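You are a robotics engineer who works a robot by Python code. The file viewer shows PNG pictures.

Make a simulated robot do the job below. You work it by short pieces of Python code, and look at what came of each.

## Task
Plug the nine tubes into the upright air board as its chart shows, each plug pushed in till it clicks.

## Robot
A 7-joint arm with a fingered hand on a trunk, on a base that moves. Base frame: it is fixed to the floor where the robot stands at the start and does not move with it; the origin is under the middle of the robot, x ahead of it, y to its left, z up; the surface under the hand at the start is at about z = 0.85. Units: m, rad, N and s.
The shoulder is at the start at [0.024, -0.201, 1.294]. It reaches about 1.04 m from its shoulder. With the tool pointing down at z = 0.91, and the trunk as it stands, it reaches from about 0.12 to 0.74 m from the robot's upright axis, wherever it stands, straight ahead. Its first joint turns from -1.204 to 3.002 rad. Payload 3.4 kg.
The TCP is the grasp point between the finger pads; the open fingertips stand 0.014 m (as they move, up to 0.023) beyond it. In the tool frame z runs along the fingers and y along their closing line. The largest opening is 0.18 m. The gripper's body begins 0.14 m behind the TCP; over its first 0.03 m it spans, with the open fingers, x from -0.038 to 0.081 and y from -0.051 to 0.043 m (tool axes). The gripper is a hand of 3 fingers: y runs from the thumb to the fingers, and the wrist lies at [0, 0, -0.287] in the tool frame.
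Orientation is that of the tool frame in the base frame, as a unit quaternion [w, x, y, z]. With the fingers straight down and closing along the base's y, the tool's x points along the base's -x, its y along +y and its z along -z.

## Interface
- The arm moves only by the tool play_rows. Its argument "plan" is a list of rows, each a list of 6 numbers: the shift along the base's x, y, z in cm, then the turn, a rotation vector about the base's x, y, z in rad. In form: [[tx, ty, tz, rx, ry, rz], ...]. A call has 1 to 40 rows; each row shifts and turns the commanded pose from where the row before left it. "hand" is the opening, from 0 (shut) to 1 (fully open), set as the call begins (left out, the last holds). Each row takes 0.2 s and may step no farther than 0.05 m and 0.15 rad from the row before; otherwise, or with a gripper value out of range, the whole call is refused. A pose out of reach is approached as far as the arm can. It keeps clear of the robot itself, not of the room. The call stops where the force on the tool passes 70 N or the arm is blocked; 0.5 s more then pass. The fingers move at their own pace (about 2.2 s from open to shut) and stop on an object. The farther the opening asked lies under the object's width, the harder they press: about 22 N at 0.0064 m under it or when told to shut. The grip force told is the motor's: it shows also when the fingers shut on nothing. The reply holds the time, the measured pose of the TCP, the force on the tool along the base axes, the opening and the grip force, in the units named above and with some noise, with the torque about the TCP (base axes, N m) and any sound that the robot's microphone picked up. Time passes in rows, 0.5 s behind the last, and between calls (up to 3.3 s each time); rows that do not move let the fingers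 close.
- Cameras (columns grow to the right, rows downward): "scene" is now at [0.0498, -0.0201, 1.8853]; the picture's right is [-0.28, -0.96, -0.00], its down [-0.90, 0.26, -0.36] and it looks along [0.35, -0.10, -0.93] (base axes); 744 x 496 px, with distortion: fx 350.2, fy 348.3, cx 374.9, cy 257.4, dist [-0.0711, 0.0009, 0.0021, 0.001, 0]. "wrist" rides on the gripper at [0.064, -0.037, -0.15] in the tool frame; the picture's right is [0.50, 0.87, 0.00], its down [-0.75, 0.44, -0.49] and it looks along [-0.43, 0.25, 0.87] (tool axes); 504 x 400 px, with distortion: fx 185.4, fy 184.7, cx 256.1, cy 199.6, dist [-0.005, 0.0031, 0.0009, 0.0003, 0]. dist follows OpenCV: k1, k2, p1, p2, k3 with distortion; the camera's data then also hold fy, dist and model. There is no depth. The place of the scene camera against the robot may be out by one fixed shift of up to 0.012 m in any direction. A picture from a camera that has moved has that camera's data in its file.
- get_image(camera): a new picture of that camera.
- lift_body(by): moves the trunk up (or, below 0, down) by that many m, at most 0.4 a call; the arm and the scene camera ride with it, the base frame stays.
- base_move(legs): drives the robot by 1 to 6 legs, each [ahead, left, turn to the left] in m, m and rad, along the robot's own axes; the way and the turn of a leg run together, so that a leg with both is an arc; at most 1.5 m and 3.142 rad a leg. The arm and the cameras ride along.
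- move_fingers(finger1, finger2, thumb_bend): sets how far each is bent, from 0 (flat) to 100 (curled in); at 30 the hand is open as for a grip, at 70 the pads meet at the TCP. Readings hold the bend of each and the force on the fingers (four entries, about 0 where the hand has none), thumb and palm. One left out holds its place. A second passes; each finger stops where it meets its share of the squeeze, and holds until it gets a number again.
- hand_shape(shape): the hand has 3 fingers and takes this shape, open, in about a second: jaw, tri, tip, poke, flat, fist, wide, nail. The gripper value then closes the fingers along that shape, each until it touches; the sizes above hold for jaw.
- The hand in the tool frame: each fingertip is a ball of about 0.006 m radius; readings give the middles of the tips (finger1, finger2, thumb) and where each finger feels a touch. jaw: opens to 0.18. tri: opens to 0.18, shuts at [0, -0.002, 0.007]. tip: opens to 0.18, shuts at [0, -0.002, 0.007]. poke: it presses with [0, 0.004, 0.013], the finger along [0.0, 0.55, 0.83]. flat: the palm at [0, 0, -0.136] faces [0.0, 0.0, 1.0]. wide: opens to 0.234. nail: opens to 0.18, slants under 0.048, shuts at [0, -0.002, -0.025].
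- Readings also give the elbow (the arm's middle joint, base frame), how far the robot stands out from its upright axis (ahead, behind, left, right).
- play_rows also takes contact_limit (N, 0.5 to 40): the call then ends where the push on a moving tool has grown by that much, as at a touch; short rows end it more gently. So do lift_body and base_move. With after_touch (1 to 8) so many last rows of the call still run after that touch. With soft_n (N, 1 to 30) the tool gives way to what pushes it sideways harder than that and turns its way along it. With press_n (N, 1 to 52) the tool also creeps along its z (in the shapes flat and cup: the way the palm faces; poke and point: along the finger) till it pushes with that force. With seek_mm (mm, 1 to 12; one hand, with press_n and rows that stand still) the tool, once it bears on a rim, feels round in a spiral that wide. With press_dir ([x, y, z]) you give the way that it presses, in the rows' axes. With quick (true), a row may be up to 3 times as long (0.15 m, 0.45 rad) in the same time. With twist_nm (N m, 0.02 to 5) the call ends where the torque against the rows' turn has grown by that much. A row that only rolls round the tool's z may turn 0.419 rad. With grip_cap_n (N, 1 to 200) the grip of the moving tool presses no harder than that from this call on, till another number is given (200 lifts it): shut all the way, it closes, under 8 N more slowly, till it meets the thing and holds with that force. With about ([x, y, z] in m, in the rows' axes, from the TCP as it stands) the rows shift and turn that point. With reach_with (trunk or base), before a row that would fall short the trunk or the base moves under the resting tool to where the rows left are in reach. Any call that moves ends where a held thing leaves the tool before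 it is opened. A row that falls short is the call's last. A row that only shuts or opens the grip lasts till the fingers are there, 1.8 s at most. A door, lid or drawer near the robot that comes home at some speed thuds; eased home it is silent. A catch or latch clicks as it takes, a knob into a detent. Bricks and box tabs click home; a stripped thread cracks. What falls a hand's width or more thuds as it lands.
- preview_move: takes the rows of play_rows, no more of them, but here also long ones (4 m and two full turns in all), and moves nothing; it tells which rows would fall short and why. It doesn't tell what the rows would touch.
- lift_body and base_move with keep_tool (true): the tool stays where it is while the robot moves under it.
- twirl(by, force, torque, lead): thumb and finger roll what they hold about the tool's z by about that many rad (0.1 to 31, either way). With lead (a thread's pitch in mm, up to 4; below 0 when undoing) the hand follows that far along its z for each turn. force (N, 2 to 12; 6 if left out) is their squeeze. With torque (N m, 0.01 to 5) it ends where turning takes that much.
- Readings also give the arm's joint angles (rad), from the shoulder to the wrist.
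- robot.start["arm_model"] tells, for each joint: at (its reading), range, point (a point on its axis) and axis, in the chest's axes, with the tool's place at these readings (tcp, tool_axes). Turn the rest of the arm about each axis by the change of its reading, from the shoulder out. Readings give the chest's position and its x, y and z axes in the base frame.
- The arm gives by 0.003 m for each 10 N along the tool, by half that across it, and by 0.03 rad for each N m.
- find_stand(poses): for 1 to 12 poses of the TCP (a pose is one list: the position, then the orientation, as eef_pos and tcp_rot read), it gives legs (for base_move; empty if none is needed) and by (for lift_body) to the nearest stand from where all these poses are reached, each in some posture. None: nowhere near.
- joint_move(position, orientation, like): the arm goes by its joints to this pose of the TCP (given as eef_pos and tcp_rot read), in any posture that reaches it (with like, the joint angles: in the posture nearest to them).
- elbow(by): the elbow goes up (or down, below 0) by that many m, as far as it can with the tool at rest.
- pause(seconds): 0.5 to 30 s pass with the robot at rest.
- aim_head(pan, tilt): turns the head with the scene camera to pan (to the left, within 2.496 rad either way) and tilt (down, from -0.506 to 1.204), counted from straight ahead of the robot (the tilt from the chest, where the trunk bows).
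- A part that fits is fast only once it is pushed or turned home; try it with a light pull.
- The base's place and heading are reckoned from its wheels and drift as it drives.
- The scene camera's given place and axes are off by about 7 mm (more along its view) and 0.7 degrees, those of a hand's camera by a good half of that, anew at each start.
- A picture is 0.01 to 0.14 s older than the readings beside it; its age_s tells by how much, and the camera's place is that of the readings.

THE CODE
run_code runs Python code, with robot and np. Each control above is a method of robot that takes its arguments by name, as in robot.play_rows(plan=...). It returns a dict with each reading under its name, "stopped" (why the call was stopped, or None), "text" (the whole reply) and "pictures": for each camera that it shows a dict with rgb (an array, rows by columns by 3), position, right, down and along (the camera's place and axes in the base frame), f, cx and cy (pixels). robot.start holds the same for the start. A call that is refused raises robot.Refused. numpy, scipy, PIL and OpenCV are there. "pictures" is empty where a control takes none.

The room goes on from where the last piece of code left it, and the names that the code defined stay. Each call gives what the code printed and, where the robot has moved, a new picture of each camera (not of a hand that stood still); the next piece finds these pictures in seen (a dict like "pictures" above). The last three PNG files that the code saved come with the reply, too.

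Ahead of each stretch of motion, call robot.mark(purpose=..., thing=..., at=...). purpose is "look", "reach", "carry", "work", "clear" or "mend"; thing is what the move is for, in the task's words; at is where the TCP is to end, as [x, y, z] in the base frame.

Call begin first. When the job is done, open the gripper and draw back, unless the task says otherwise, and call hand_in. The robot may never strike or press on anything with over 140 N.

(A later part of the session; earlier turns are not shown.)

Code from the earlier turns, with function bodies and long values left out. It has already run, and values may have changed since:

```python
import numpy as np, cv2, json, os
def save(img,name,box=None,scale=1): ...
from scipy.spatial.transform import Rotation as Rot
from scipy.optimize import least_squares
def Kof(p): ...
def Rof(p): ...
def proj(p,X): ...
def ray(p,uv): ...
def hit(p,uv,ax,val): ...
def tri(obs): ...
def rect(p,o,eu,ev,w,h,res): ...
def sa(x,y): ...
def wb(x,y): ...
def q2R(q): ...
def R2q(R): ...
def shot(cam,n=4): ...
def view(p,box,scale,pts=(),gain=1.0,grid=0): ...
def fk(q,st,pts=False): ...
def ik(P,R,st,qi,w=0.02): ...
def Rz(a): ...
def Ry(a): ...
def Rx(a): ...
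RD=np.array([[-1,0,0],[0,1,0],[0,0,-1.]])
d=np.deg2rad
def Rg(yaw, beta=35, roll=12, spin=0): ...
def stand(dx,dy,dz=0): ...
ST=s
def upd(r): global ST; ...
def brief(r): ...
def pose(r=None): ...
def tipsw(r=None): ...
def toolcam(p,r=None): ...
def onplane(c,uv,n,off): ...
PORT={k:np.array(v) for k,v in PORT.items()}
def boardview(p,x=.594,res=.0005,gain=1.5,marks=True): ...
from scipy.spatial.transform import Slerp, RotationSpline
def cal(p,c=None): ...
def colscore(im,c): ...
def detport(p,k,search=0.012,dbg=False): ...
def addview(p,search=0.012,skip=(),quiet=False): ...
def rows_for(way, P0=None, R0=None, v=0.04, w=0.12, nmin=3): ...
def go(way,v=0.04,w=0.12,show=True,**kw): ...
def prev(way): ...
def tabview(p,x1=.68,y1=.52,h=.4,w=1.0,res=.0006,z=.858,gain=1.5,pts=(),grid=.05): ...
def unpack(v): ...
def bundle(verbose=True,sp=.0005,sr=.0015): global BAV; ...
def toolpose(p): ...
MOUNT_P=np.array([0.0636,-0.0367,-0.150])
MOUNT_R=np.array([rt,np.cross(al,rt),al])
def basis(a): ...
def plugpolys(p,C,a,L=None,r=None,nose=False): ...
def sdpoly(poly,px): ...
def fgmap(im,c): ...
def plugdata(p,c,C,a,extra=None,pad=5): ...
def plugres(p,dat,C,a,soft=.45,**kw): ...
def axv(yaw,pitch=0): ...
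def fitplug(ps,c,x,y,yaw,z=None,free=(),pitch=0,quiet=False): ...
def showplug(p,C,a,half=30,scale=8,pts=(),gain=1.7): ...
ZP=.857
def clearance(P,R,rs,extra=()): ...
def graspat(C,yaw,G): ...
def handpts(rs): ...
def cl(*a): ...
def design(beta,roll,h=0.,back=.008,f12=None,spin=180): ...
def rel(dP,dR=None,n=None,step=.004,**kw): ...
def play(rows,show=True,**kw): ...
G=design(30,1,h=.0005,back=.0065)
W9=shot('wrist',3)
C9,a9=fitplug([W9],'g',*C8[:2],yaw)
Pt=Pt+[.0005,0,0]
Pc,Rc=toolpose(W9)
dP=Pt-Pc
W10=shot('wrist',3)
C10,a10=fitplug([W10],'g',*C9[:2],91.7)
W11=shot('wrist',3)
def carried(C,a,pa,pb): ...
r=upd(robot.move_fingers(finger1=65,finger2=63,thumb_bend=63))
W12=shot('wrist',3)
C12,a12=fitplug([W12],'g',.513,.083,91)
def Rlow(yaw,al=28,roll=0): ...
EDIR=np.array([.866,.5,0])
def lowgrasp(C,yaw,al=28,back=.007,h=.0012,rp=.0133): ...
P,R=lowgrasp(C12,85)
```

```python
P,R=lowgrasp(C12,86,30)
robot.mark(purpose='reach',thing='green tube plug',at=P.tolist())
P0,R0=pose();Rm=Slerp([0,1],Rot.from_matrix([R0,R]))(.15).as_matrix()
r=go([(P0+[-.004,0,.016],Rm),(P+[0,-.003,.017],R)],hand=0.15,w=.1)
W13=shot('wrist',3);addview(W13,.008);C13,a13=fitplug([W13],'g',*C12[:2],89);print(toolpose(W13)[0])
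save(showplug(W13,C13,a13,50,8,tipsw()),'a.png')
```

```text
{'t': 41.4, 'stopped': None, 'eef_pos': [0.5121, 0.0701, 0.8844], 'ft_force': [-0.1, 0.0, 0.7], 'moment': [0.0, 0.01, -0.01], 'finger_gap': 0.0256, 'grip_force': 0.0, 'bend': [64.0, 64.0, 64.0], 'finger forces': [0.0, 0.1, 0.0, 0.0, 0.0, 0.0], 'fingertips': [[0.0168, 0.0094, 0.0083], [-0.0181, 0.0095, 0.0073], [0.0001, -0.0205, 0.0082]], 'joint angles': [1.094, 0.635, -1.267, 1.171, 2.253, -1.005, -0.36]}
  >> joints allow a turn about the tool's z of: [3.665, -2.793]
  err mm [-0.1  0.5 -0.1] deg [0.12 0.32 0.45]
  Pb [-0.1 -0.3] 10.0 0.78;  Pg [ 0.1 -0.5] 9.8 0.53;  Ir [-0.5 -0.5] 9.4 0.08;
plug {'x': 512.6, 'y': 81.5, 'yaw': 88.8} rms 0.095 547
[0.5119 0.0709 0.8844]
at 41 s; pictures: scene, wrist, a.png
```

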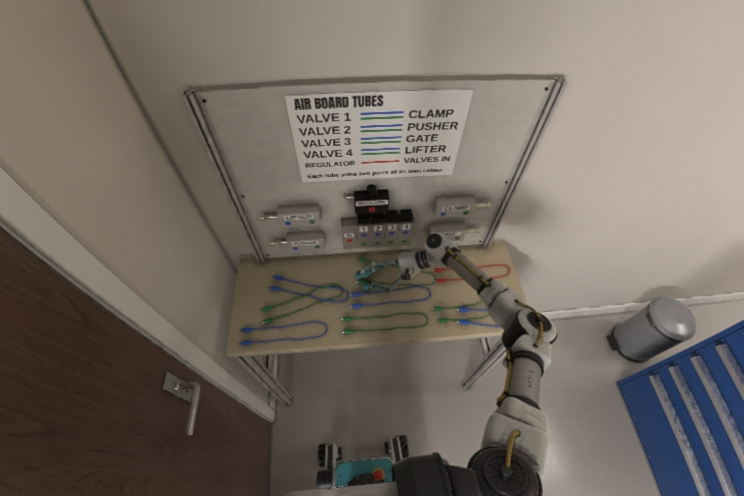

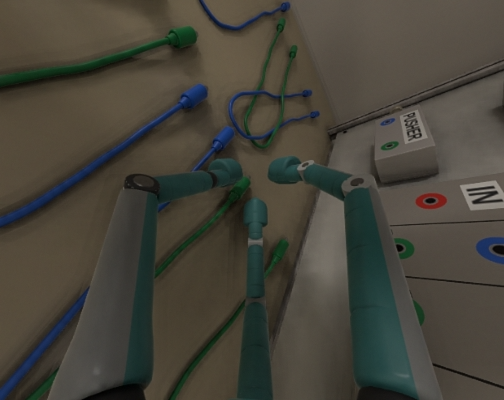

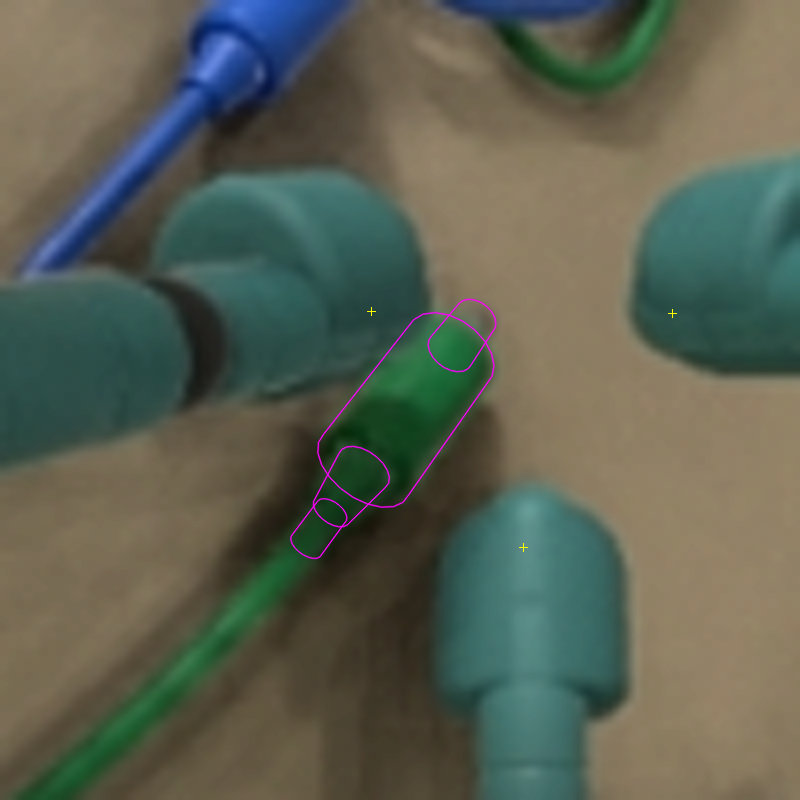

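```python
Pt,Rt=lowgrasp(C13,87,30,back=.006,h=-.0005);Pc,Rc=toolpose(W13);dP=Pt-Pc;dR=Rot.from_matrix(Rt@Rc.T).as_rotvec();print(dP,dR)
r=play(rel([dP[0],dP[1],-.006],dR,n=1)+rel([0,0,dP[2]+.006],n=3));print(tipsw())
W14=shot('wrist',2)
r=play([[0]*6]*3,hand=0.0,grip_cap_n=5);print(tipsw())
W15=shot('wrist',3)
robot.mark(purpose='carry',thing='green tube plug',at=(pose()[0]+[0,0,.012]).tolist())
r=play(rel([0,0,.012],n=4));print(tipsw())
W16=shot('wrist',3)
box=(215,145,295,225)
save(np.hstack([view(cal(w),box,7,[],1.8) for w in (W14,W15,W16)]),'a.png')
```

```text
[ 0.0002  0.0019 -0.0186] [-0.0029 -0.0061  0.0106]
{'t': 42.6, 'stopped': None, 'eef_pos': [0.5133, 0.0711, 0.8681], 'ft_force': [-0.3, 0.1, 5.3], 'moment': [0.05, 0.02, 0.0], 'finger_gap': 0.0255, 'grip_force': 0.0, 'bend': [64.0, 64.0, 64.0], 'finger forces': [0.1, 1.2, 0.1, 0.1, 2.9, 0.0], 'fingertips': [[0.0168, 0.0094, 0.0083], [-0.0164, 0.0094, 0.0071], [0.0001, -0.0196, 0.007]], 'joint angles': [1.07, 0.602, -1.25, 1.112, 2.248, -1.026, -0.408]}
  >> touch: [-, [-0.0278, 0.0128, 0.0062], [-0.0037, -0.0205, 0.0142]]
  >> joints allow a turn about the tool's z of: [3.665, -2.618]
[[0.514  0.0878 0.8807]
 [0.5297 0.0716 0.8564]
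 [0.4964 0.0733 0.8562]]
{'t': 43.9, 'stopped': None, 'eef_pos': [0.512, 0.0725, 0.8668], 'ft_force': [0.2, 0.3, 1.0], 'moment': [0.02, 0.0, 0.04], 'finger_gap': 0.0097, 'grip_force': 2.7, 'bend': [70.0, 67.0, 67.0], 'finger forces': [0.9, 1.1, 0.1, 0.0, 1.4, 0.1], 'fingertips': [[0.0054, 0.0033, 0.0076], [-0.0116, 0.0083, 0.0073], [0.0001, -0.012, 0.0077]], 'joint angles': [1.07, 0.602, -1.25, 1.112, 2.246, -1.025, -0.41]}
  >> mean force: [-0.18, 0.22, 1.35]
  >> touch: [[0.0007, 0.0011, 0.0105], [-0.0098, 0.0032, 0.0069], [-0.0029, -0.0076, 0.0081]]
  >> joints allow a turn about the tool's z of: [3.665, -2.618]
[[0.5127 0.0822 0.8685]
 [0.5252 0.0752 0.8581]
 [0.5018 0.0768 0.8578]]
{'t': 45.4, 'stopped': None, 'eef_pos': [0.5108, 0.0703, 0.8782], 'ft_force': [0.3, -0.3, -0.1], 'moment': [-0.01, 0.02, 0.01], 'finger_gap': 0.0089, 'grip_force': 4.1, 'bend': [71.0, 67.0, 68.0], 'finger forces': [1.7, 2.9, 0.0, 0.0, 2.5, 0.1], 'fingertips': [[0.0046, 0.0022, 0.006], [-0.0109, 0.0079, 0.0072], [0.0003, -0.0116, 0.0073]], 'joint angles': [1.079, 0.625, -1.251, 1.155, 2.241, -1.016, -0.379]}
  >> touch: [[-0.0007, 0.0005, 0.0097], [-0.0099, 0.0033, 0.0067], [-0.0026, -0.0067, 0.0083]]
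  >> joints allow a turn about the tool's z of: [3.665, -2.618]
[[0.5108 0.078  0.8796]
 [0.5233 0.0731 0.8699]
 [0.5008 0.0744 0.8697]]
at 45 s; pictures: scene, wrist, a.png
```

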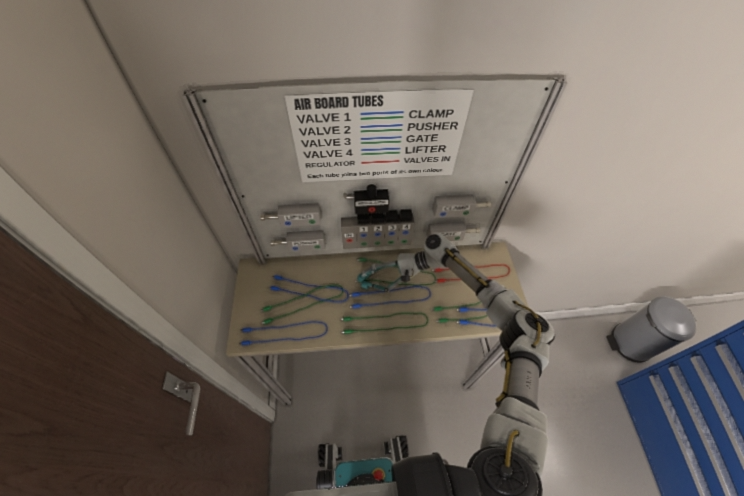

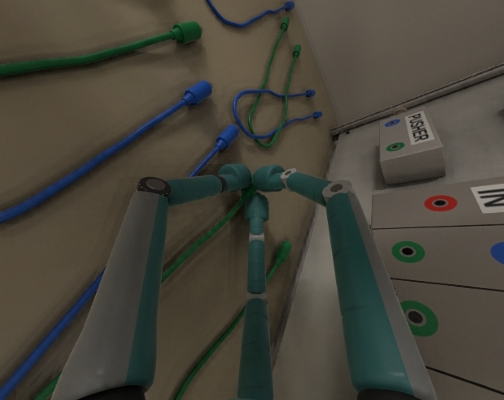

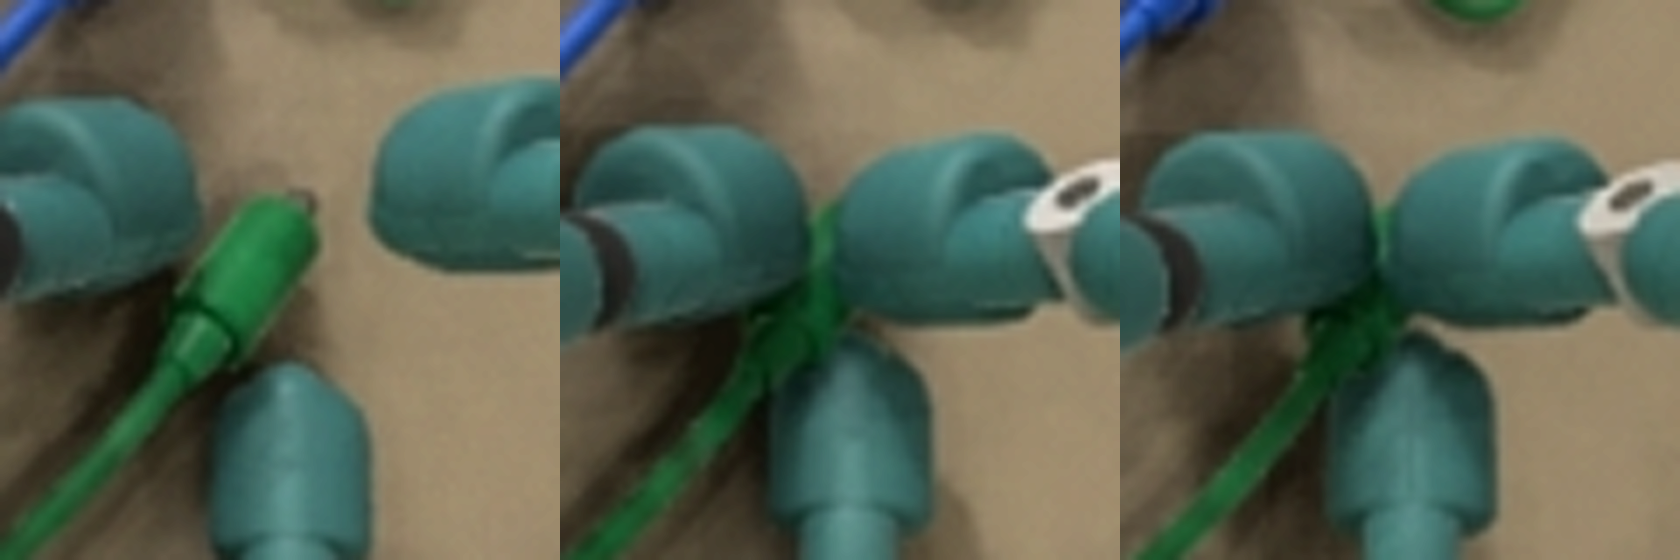

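```python
ws=[W16]
for cap in (8,12):
    r=play([[0]*6]*4,grip_cap_n=cap);ws.append(shot('wrist',3))
save(np.hstack([view(cal(w),box,7,[],1.8) for w in ws]),'a.png')
```

```text
{'t': 46.3, 'stopped': None, 'eef_pos': [0.5111, 0.0703, 0.8781], 'ft_force': [0.1, 0.3, -0.2], 'moment': [0.0, 0.01, 0.0], 'finger_gap': 0.0098, 'grip_force': 5.8, 'bend': [71.0, 67.0, 67.0], 'finger forces': [3.1, 4.8, 0.1, 0.1, 4.2, 0.1], 'fingertips': [[0.0027, 0.0024, 0.0058], [-0.0119, 0.0069, 0.0073], [0.0008, -0.0097, 0.0055]], 'joint angles': [1.079, 0.623, -1.25, 1.152, 2.241, -1.018, -0.38]}
  >> mean force: [0.0, 0.2, -0.26]
  >> touch: [[-0.0011, -0.0002, 0.008], [-0.0089, 0.0044, 0.0072], [-0.0034, -0.0075, 0.0073]]
  >> joints allow a turn about the tool's z of: [3.665, -2.618]
{'t': 47.3, 'stopped': 'stopped in row 3: the held thing left the tool; the commanded pose is now the measured one', 'eef_pos': [0.5111, 0.0703, 0.8782], 'ft_force': [-0.5, -0.4, -0.3], 'moment': [0.0, -0.02, -0.02], 'finger_gap': 0.0002, 'grip_force': 0.1, 'bend': [71.0, 69.0, 70.0], 'finger forces': [0.0, 0.1, 0.0, 0.0, 0.0, 0.0], 'fingertips': [[0.0024, 0.0027, 0.0086], [-0.0074, 0.0036, 0.0078], [0.0006, -0.0072, 0.0074]], 'joint angles': [1.079, 0.623, -1.25, 1.152, 2.241, -1.018, -0.38]}
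  >> mean force: [-0.04, 0.49, 0.37]
  >> joints allow a turn about the tool's z of: [3.665, -2.618]
  >> stopped in row 3: the held thing left the tool; the commanded pose is now the measured one
at 47 s; pictures: scene, wrist, a.png
```

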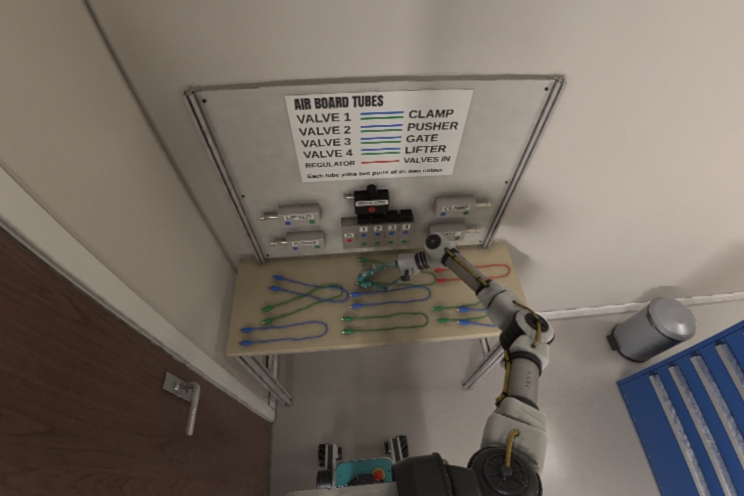

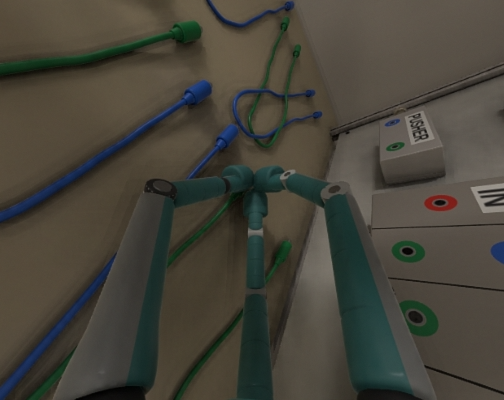

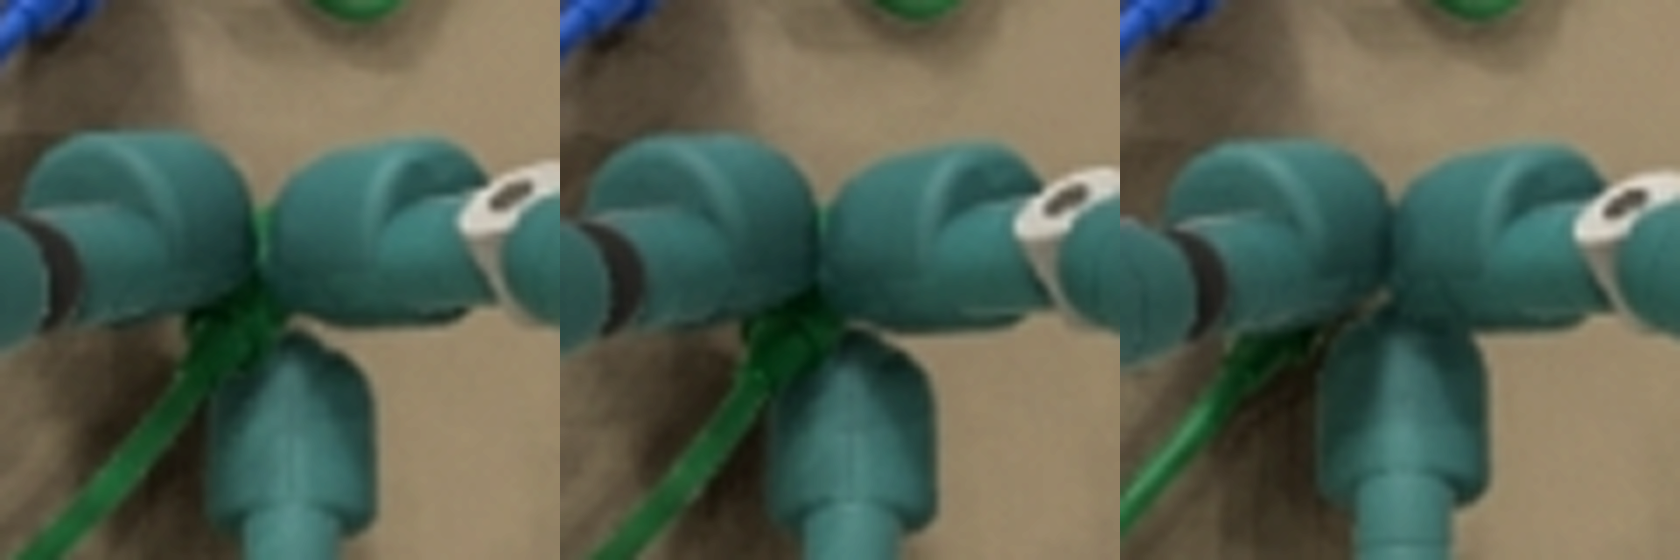

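```python
robot.mark(purpose='mend',thing='green tube plug',at=Pt.tolist())
r=play([[0,0,.1,0,0,0]]*2,hand=0.15,grip_cap_n=200)
W17=shot('wrist',3);C17,a17=fitplug([W17],'g',*C13[:2],87);print(toolpose(W17)[0])
save(showplug(W17,C17,a17,50,8,tipsw()),'a.png')
```

```text
{'t': 48.7, 'stopped': None, 'eef_pos': [0.5108, 0.0707, 0.8801], 'ft_force': [-0.5, -0.3, -0.3], 'moment': [-0.02, 0.01, 0.01], 'finger_gap': 0.0271, 'grip_force': 0.0, 'bend': [64.0, 64.0, 64.0], 'finger forces': [0.0, 0.0, 0.1, 0.0, 0.0, 0.0], 'fingertips': [[0.0172, 0.0093, 0.0081], [-0.0167, 0.0098, 0.0068], [0.0002, -0.02, 0.0067]], 'joint angles': [1.08, 0.628, -1.251, 1.164, 2.239, -1.014, -0.372]}
  >> joints allow a turn about the tool's z of: [3.665, -2.618]
plug {'x': 508.9, 'y': 79.4, 'yaw': 91.0} rms 0.109 521
[0.5107 0.0702 0.881 ]
at 49 s; pictures: scene, wrist, a.png
```

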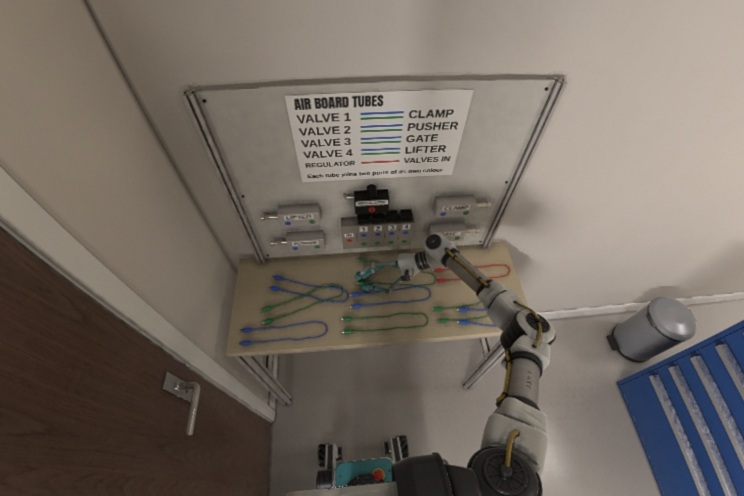

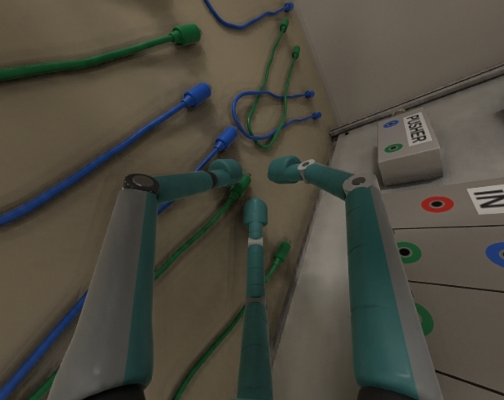

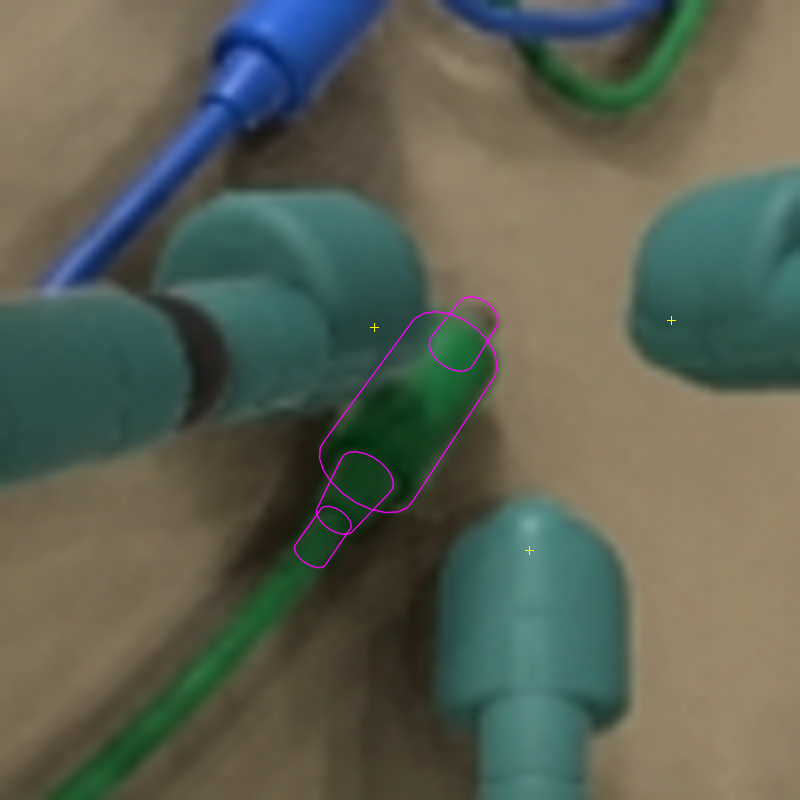

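```python
Pt,Rt=lowgrasp(C17,89,30,back=.006,h=-.001);Pc,Rc=toolpose(W17);dP=Pt-Pc;dR=Rot.from_matrix(Rt@Rc.T).as_rotvec();print(dP,dR,cl(Pt,Rt,[.019]*3))
r=play(rel([dP[0],dP[1],-.003],dR,n=1)+rel([0,0,dP[2]+.003],n=3));print(tipsw())
W18=shot('wrist',2);C18,a18=fitplug([W18],'g',*C17[:2],90)
r=upd(robot.move_fingers(finger2=70,thumb_bend=70));brief(r)
W19=shot('wrist',3)
robot.mark(purpose='carry',thing='green tube plug',at=(pose()[0]+[0,0,.015]).tolist())
r=play(rel([0,0,.015],n=4)+[[0]*6]*3);print(tipsw())
W20=shot('wrist',3)
save(np.hstack([view(cal(w),box,7,[],1.8) for w in (W18,W19,W20)]),'a.png')
```

```text
[-0.0019  0.0006 -0.0157] [-0.0014  0.0025  0.0384] G 14.5 #75
{'t': 50.1, 'stopped': None, 'eef_pos': [0.5088, 0.072, 0.8692], 'ft_force': [-0.8, 1.1, 3.5], 'moment': [0.01, 0.03, -0.01], 'finger_gap': 0.0272, 'grip_force': 0.0, 'bend': [64.0, 64.0, 64.0], 'finger forces': [0.0, 1.1, 0.0, 0.1, 2.8, 0.1], 'fingertips': [[0.0172, 0.0093, 0.0081], [-0.0158, 0.0106, 0.0065], [-0.0002, -0.0188, 0.0067]], 'joint angles': [1.068, 0.581, -1.229, 1.075, 2.239, -1.077, -0.433]}
  >> touch: [-, [-0.0275, 0.0125, 0.0078], [-0.0043, -0.0198, 0.0141]]
  >> joints allow a turn about the tool's z of: [3.665, -2.618]
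[[0.5085 0.0887 0.8821]
 [0.5259 0.0732 0.8587]
 [0.4927 0.0734 0.8575]]
plug {'x': 509.3, 'y': 78.9, 'yaw': 91.9} rms 0.151 637
{'t': 51.5, 'stopped': None, 'eef_pos': [0.5106, 0.0708, 0.8681], 'ft_force': [1.8, 0.6, 4.9], 'moment': [0.05, -0.02, -0.01], 'finger_gap': 0.0156, 'grip_force': 2.6, 'bend': [64.0, 64.0, 69.0], 'finger forces': [0.0, 1.2, 0.0, 0.0, 3.8, 0.1], 'fingertips': [[0.0172, 0.0093, 0.0081], [-0.0137, 0.0099, 0.0122], [0.0002, -0.015, 0.01]], 'joint angles': [1.068, 0.581, -1.229, 1.073, 2.239, -1.077, -0.435]}
  >> mean force: [0.32, -0.22, 3.87]
  >> touch: [-, [-0.0243, 0.0117, 0.0105], [-0.0032, -0.0168, 0.0169]]
{'t': 52.7, 'stopped': 'stopped in row 4: the held thing left the tool; the commanded pose is now the measured one', 'eef_pos': [0.5094, 0.0722, 0.8726], 'ft_force': [-0.2, 0.3, 0.5], 'moment': [0.04, 0.0, -0.01], 'finger_gap': 0.0174, 'grip_force': 0.0, 'bend': [64.0, 64.0, 69.0], 'finger forces': [0.1, 0.0, 0.0, 0.0, 0.1, 0.0], 'fingertips': [[0.0172, 0.0093, 0.0081], [-0.0152, 0.0093, 0.0129], [0.0003, -0.0168, 0.0122]], 'joint angles': [1.07, 0.592, -1.227, 1.098, 2.232, -1.073, -0.419]}
  >> joints allow a turn about the tool's z of: [3.665, -2.618]
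  >> stopped in row 4: the held thing left the tool; the commanded pose is now the measured one
[[0.5092 0.089  0.8855]
 [0.5252 0.0788 0.8588]
 [0.4949 0.079  0.8594]]
at 53 s; pictures: scene, wrist, a.png
```

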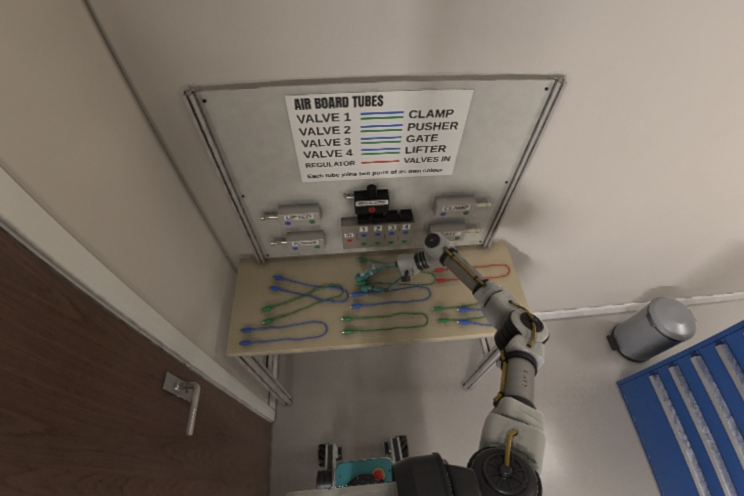

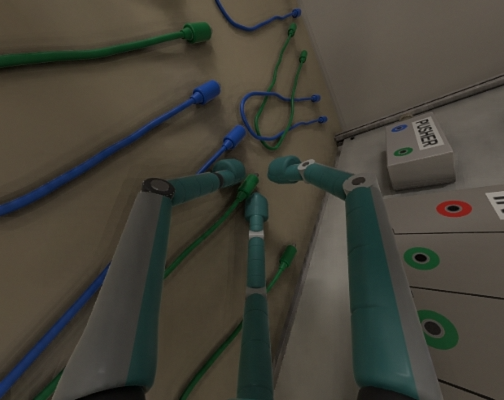

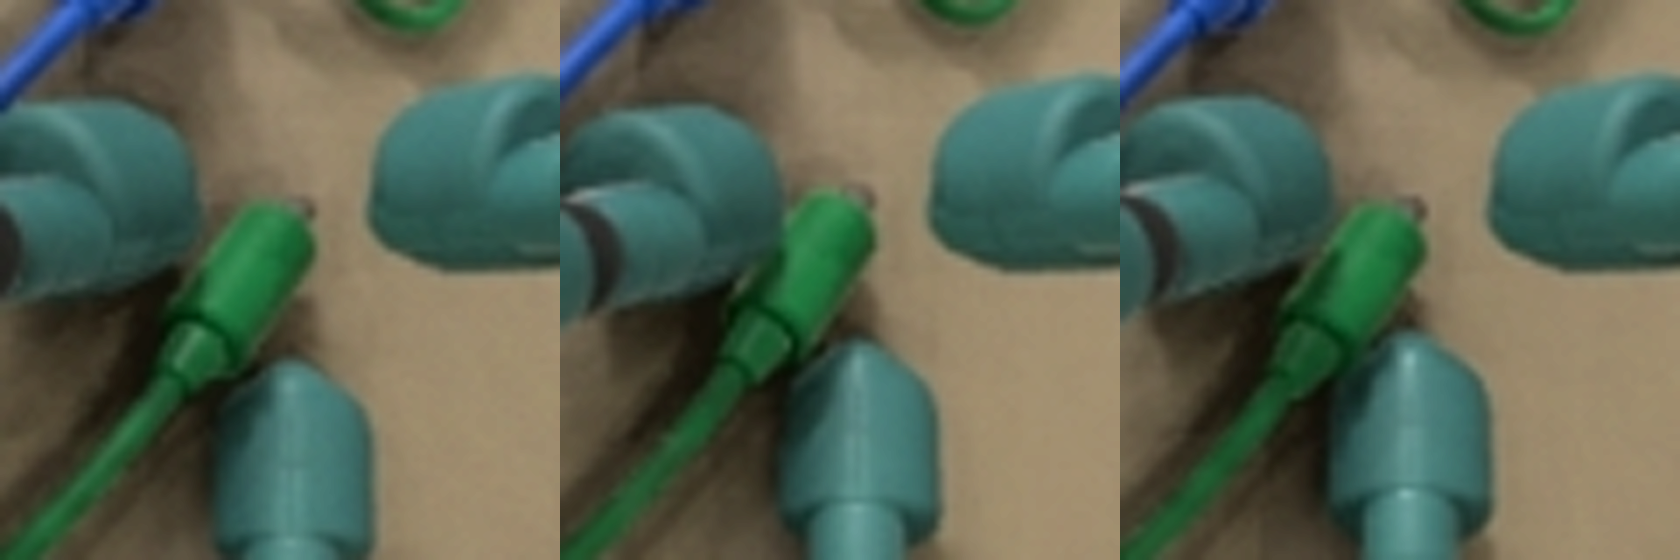

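```python
robot.mark(purpose='mend',thing='green tube plug',at=Pt.tolist())
Pt,Rt=lowgrasp(C18,90,30,back=.006,h=-.001);Pc,Rc=toolpose(W20);dP=Pt-Pc;dR=Rot.from_matrix(Rt@Rc.T).as_rotvec();print(dP,dR)
r=play(rel(dP,dR,n=3),hand=0.13)
W21=shot('wrist',2);C21,a21=fitplug([W21],'g',*C18[:2],90)
r=play([[0]*6]*3,hand=0.0,grip_cap_n=4)
robot.mark(purpose='carry',thing='green tube plug',at=(pose()[0]+[0,0,.008]).tolist())
r=play(rel([0,0,.008],n=3))
W22=shot('wrist',3)
r=upd(robot.move_fingers(finger1=64,finger2=70,thumb_bend=70));brief(r)
W23=shot('wrist',3)
save(np.hstack([view(cal(w),box,7,[],1.8) for w in (W21,W22,W23)]),'a.png')
```

```text
[-0.0009 -0.0018 -0.0057] [-0.0025  0.0029  0.0196]
{'t': 53.9, 'stopped': None, 'eef_pos': [0.5085, 0.0699, 0.868], 'ft_force': [-0.9, -0.1, 4.2], 'moment': [0.01, 0.07, 0.01], 'finger_gap': 0.0231, 'grip_force': 0.1, 'bend': [65.0, 65.0, 65.0], 'finger forces': [0.0, 0.8, 0.1, 0.1, 3.8, 0.0], 'fingertips': [[0.0148, 0.0095, 0.0069], [-0.0144, 0.0084, 0.0077], [0.0002, -0.0179, 0.0068]], 'joint angles': [1.07, 0.565, -1.215, 1.04, 2.234, -1.119, -0.454]}
  >> touch: [-, [-0.0246, 0.0108, 0.0066], [-0.0036, -0.0186, 0.0142]]
  >> joints allow a turn about the tool's z of: [3.665, -2.618]
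plug {'x': 508.6, 'y': 79.3, 'yaw': 93.2} rms 0.142 598
{'t': 55.2, 'stopped': None, 'eef_pos': [0.5083, 0.0692, 0.8658], 'ft_force': [-0.1, 0.5, 0.9], 'moment': [-0.04, -0.01, 0.03], 'finger_gap': 0.0109, 'grip_force': 3.6, 'bend': [70.0, 67.0, 67.0], 'finger forces': [1.6, 1.8, 0.1, 0.0, 1.5, 0.0], 'fingertips': [[0.0059, 0.0031, 0.0062], [-0.011, 0.0075, 0.0065], [0.0, -0.0127, 0.0065]], 'joint angles': [1.07, 0.565, -1.216, 1.038, 2.232, -1.119, -0.454]}
  >> mean force: [-0.22, -0.15, 2.64]
  >> touch: [[0.0019, 0.0013, 0.0096], [-0.0096, 0.0033, 0.0066], [-0.0039, -0.0089, 0.007]]
  >> joints allow a turn about the tool's z of: [3.665, -2.618]
{'t': 56.3, 'stopped': None, 'eef_pos': [0.5085, 0.0696, 0.874], 'ft_force': [-0.2, 0.4, 0.1], 'moment': [-0.03, 0.0, -0.07], 'finger_gap': 0.011, 'grip_force': 3.0, 'bend': [70.0, 67.0, 67.0], 'finger forces': [1.2, 2.3, 0.0, 0.0, 2.3, 0.0], 'fingertips': [[0.0052, 0.0019, 0.0068], [-0.011, 0.007, 0.0062], [0.0, -0.0115, 0.0066]], 'joint angles': [1.075, 0.581, -1.216, 1.07, 2.229, -1.114, -0.433]}
  >> touch: [[0.0011, 0.0003, 0.0086], [-0.0083, 0.0032, 0.0085], [-0.003, -0.0078, 0.0068]]
  >> joints allow a turn about the tool's z of: [3.665, -2.618]
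{'t': 57.4, 'stopped': None, 'eef_pos': [0.5085, 0.0695, 0.8741], 'ft_force': [-0.6, 0.9, -0.4], 'moment': [-0.01, 0.04, 0.02], 'finger_gap': 0.0034, 'grip_force': 2.4, 'bend': [69.0, 66.0, 69.0], 'finger forces': [0.0, 2.2, 0.0, 0.0, 2.1, 0.0], 'fingertips': [[0.0082, 0.0037, 0.0054], [-0.0123, 0.0062, 0.0106], [-0.0002, -0.0132, 0.009]], 'joint angles': [1.075, 0.581, -1.216, 1.07, 2.231, -1.114, -0.433]}
  >> mean force: [0.11, -0.02, -0.21]
  >> touch: [-, [-0.0101, 0.0025, 0.0107], [-0.0034, -0.0088, 0.0104]]
at 57 s; pictures: scene, wrist, a.png
```

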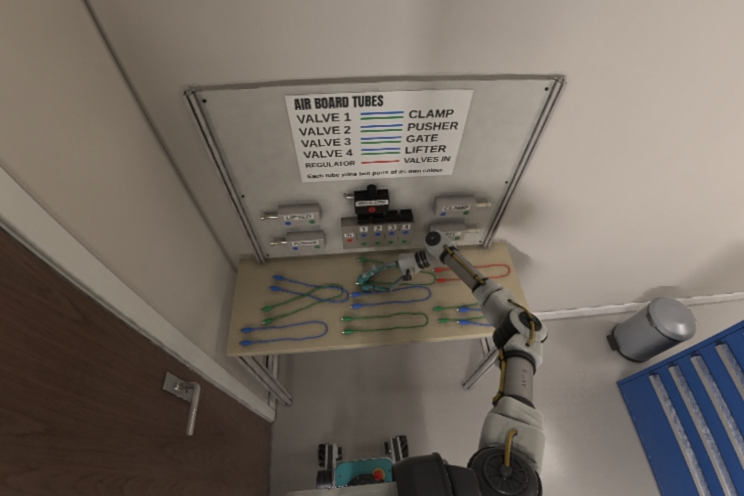

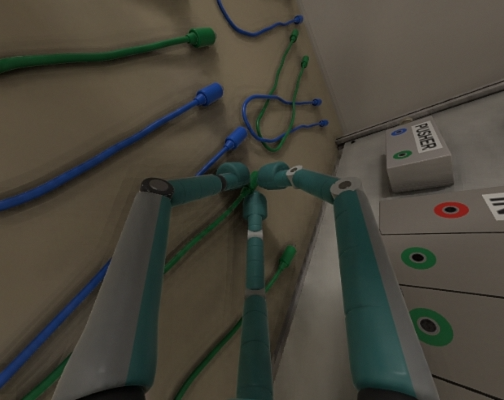

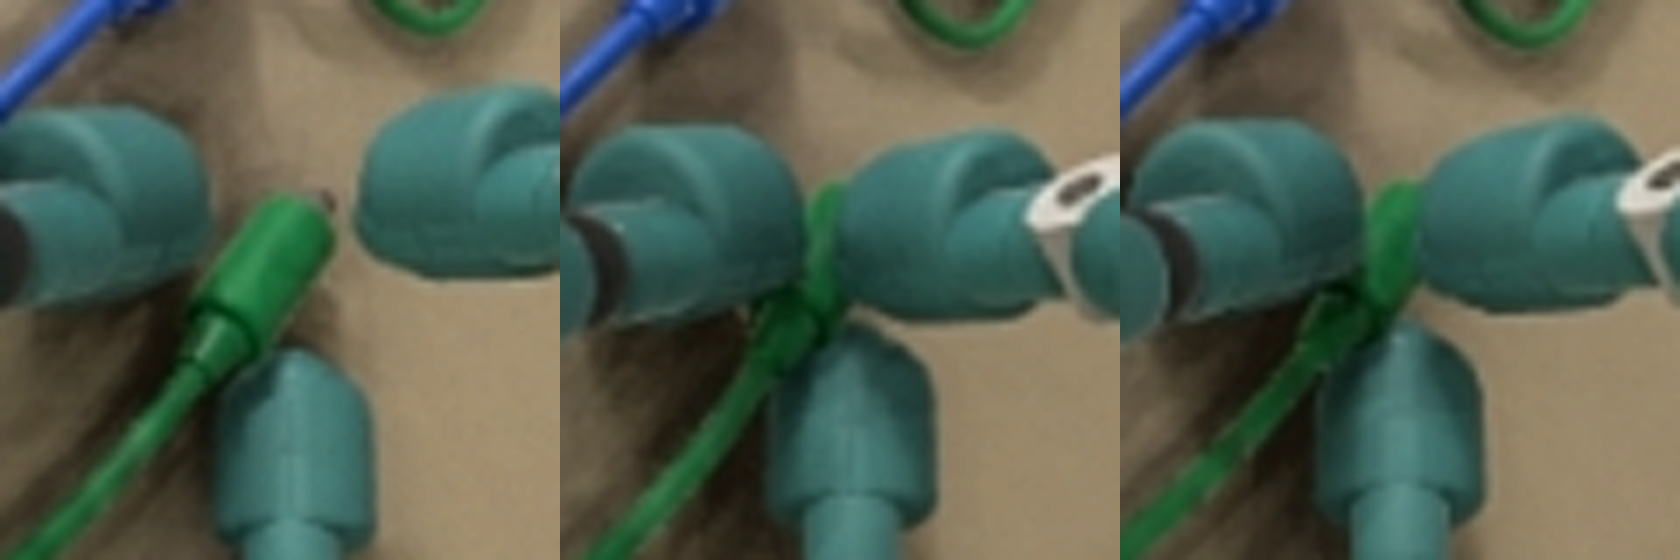

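```python
r=play([[0]*6]*2,grip_cap_n=10)
W24=shot('wrist',2)
r=upd(robot.move_fingers(finger1=64));brief(r)
W25=shot('wrist',3)
save(np.hstack([view(cal(w),box,7,[],1.8) for w in (W23,W24,W25)]),'a.png')
```

```text
{'t': 58.1, 'stopped': None, 'eef_pos': [0.5085, 0.0695, 0.8741], 'ft_force': [-0.1, 0.6, -0.9], 'moment': [0.01, 0.0, -0.01], 'finger_gap': 0.0079, 'grip_force': 6.4, 'bend': [65.0, 66.0, 69.0], 'finger forces': [0.0, 6.5, 0.0, 0.0, 6.1, 0.0], 'fingertips': [[0.0169, 0.009, 0.0063], [-0.0109, 0.0103, 0.01], [0.0001, -0.0063, 0.0073]], 'joint angles': [1.075, 0.581, -1.216, 1.07, 2.231, -1.114, -0.433]}
  >> mean force: [0.2, -0.12, -0.42]
  >> touch: [-, [-0.0098, 0.0056, 0.0098], [-0.0036, -0.0039, 0.0082]]
  >> joints allow a turn about the tool's z of: [3.665, -2.618]
{'t': 59.1, 'stopped': None, 'eef_pos': [0.5085, 0.0696, 0.8741], 'ft_force': [0.0, 0.3, -0.5], 'moment': [0.02, 0.03, 0.02], 'finger_gap': 0.0079, 'grip_force': 6.2, 'bend': [64.0, 65.0, 70.0], 'finger forces': [0.0, 6.5, 0.0, 0.0, 6.1, 0.0], 'fingertips': [[0.0169, 0.009, 0.0063], [-0.0124, 0.0099, 0.0094], [-0.0002, -0.0056, 0.0071]], 'joint angles': [1.075, 0.581, -1.216, 1.07, 2.231, -1.114, -0.433]}
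  >> mean force: [-0.24, 0.13, -0.2]
  >> touch: [-, [-0.0098, 0.0054, 0.0098], [-0.0042, -0.0039, 0.0083]]
at 59 s; pictures: scene, wrist, a.png
```

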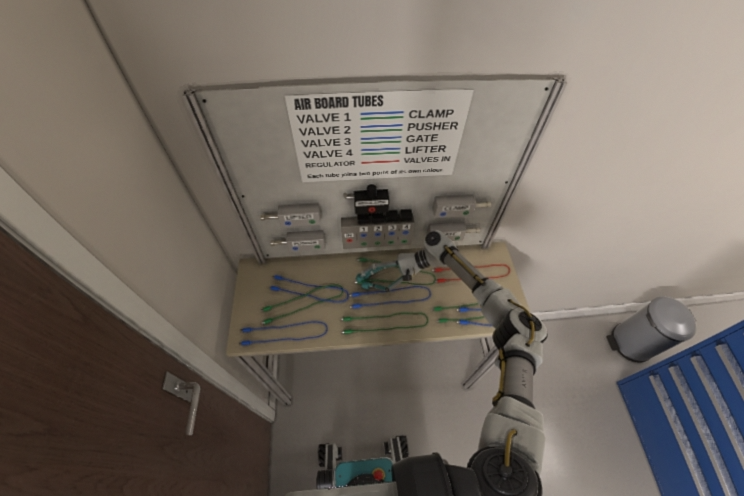

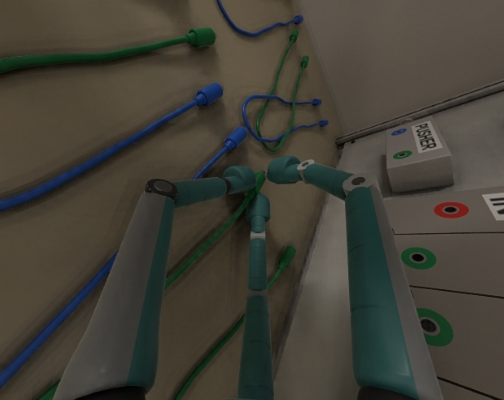

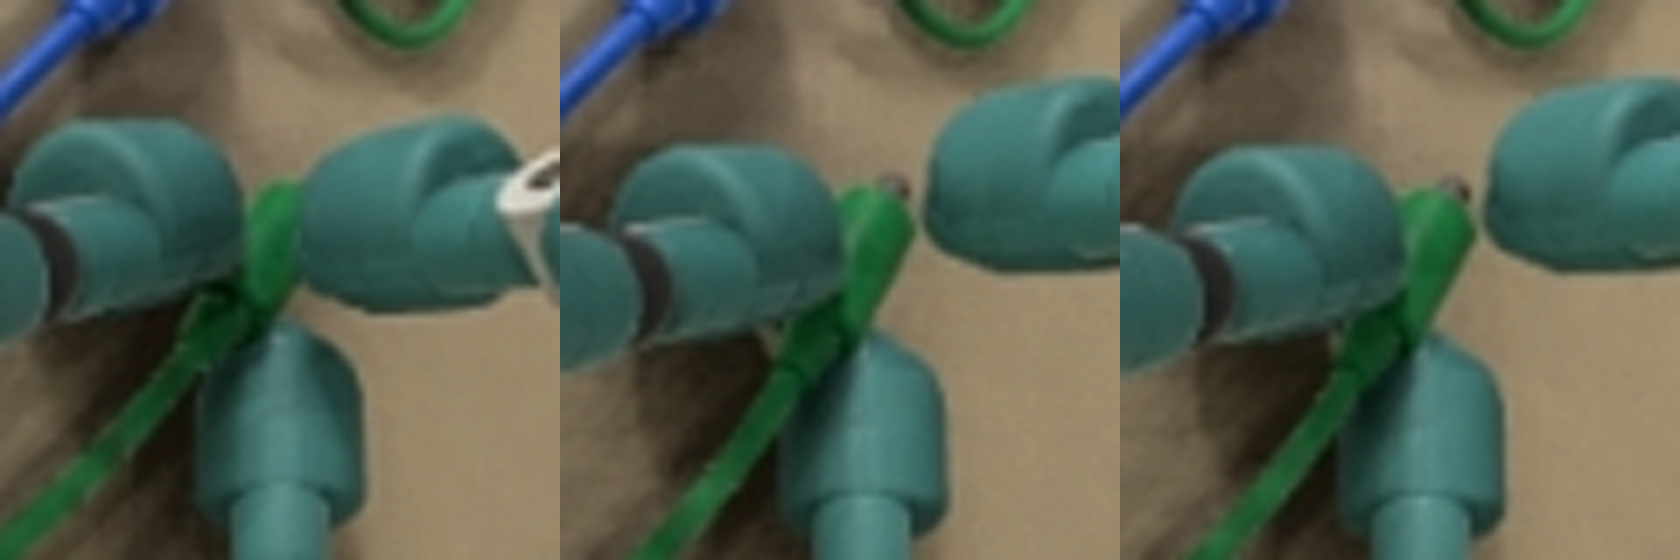

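```python
def camtool(p):
    q=dict(p);q['position']=MOUNT_P.copy();q['right'],q['down'],q['along']=MOUNT_R;return cal(q)
A0=np.array([0,0,1.])*np.cos(d(30))+EDIR*np.sin(d(30));LAT=np.cross(EDIR,[0,0,1.])  # LAT: towards the thumb's side
def dirt(al,az): return (np.array([0,0,1.])*np.cos(d(al))+EDIR*np.sin(d(al)))*np.cos(d(az))+LAT*np.sin(d(az))
def touches(r=None):
    r=r or ST
    for l in r['text'].split('\n'):
        if l.startswith('touch:'): return [None if t is None else np.array(t) for t in eval(l[6:].replace('-,','None,').replace('-]','None]'))]
    return [None]*3
def inhand(p,c,mid=None,init=None,quiet=False):
    q=camtool(p)
    if mid is None:
        t=touches();mid=(t[1]+t[2])/2
    def un(u):
        a=dirt(u[3],u[4]);return u[:3]/1e3,a
    best=None
    for al0,az0 in ([init] if init else [(30,0),(45,0),(18,0)]):
        u=np.r_[(mid+.006*dirt(al0,az0))*1e3,al0,az0]
        for soft,pad in ((1.2,7),(.7,5),(.45,3.5)):
            D=plugdata(q,c,*un(u),pad=pad)
            def f(u):
                C,a=un(u);m=(mid-C)*1e3;perp=m-(m@a)*a
                return np.r_[plugres(q,D,C,a,soft),perp*.45,(m@a+6)*.04,(u[3]-30)*.004,u[4]*.01]
            o=least_squares(f,u,loss='soft_l1',f_scale=.3,jac=lambda u:np.array([(f(u+.05*e)-f(u-.05*e))/.1 for e in np.eye(5)]).T);u=o.x
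        sc=np.mean(o.fun**2)
        if best is None or sc<best[0]: best=(sc,u)
    u=best[1];C,a=un(u);m=(mid-C)
    if not quiet: print('inhand C',u[:3].round(1),'al %.1f az %.1f'%tuple(u[3:]),'pinch at %.1f'%(m@a*1e3),'off',((m-(m@a)*a)*1e3).round(1),'tip',((C+.02*a)*1e3).round(1),'rms %.3f'%np.sqrt(best[0]))
    return C,a
def showhand(p,C,a,half=36,scale=9,pts=()):
    P,R=toolpose(p);return showplug(p,P+R@C,R@a,half,scale,pts)
Ch,ah=inhand(W25,'g')
save(showhand(W25,Ch,ah),'a.png')
P0,R0=pose()
way=[(P0+[-.04,-.01,.09],Rlow(80,30)),(np.array([.34,-.03,1.17]),Rlow(62,20)),(np.array([.27,-.06,1.27]),Rlow(55,12))]
prev(way)
for P,R in way:
    q,e=ik(P,R,ST,np.array(ST['joint angles']));print(q.round(2),round(e,3),fk(q,ST,True)[2][[3,5]].round(2))
```

```text
inhand C [-2.2  1.2 14.6] al 38.8 az 12.8 pinch at -7.4 off [-0.1  0.4  0. ] tip [10.6  3.5 29.8] rms 0.112
15 every row is in reach
fingertips at the last pose, as now bent (base frame): [[0.276, -0.05, 1.287], [0.287, -0.061, 1.263], [0.269, -0.051, 1.265]]
[ 1.13  0.89 -1.29  1.64  2.15 -0.79 -0.03] 0.0 [[ 0.11 -0.36  1.19]
 [ 0.43 -0.19  1.11]]
[ 1.17  1.56 -1.13  2.38  2.19 -0.45  0.39] 0.001 [[-0.09 -0.47  1.3 ]
 [ 0.21 -0.27  1.27]]
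[ 1.05  1.92 -0.82  2.49  2.84 -0.39  0.04] 0.044 [[-0.21 -0.45  1.37]
 [ 0.11 -0.29  1.33]]
at 59 s; pictures: scene, wrist, a.png
```

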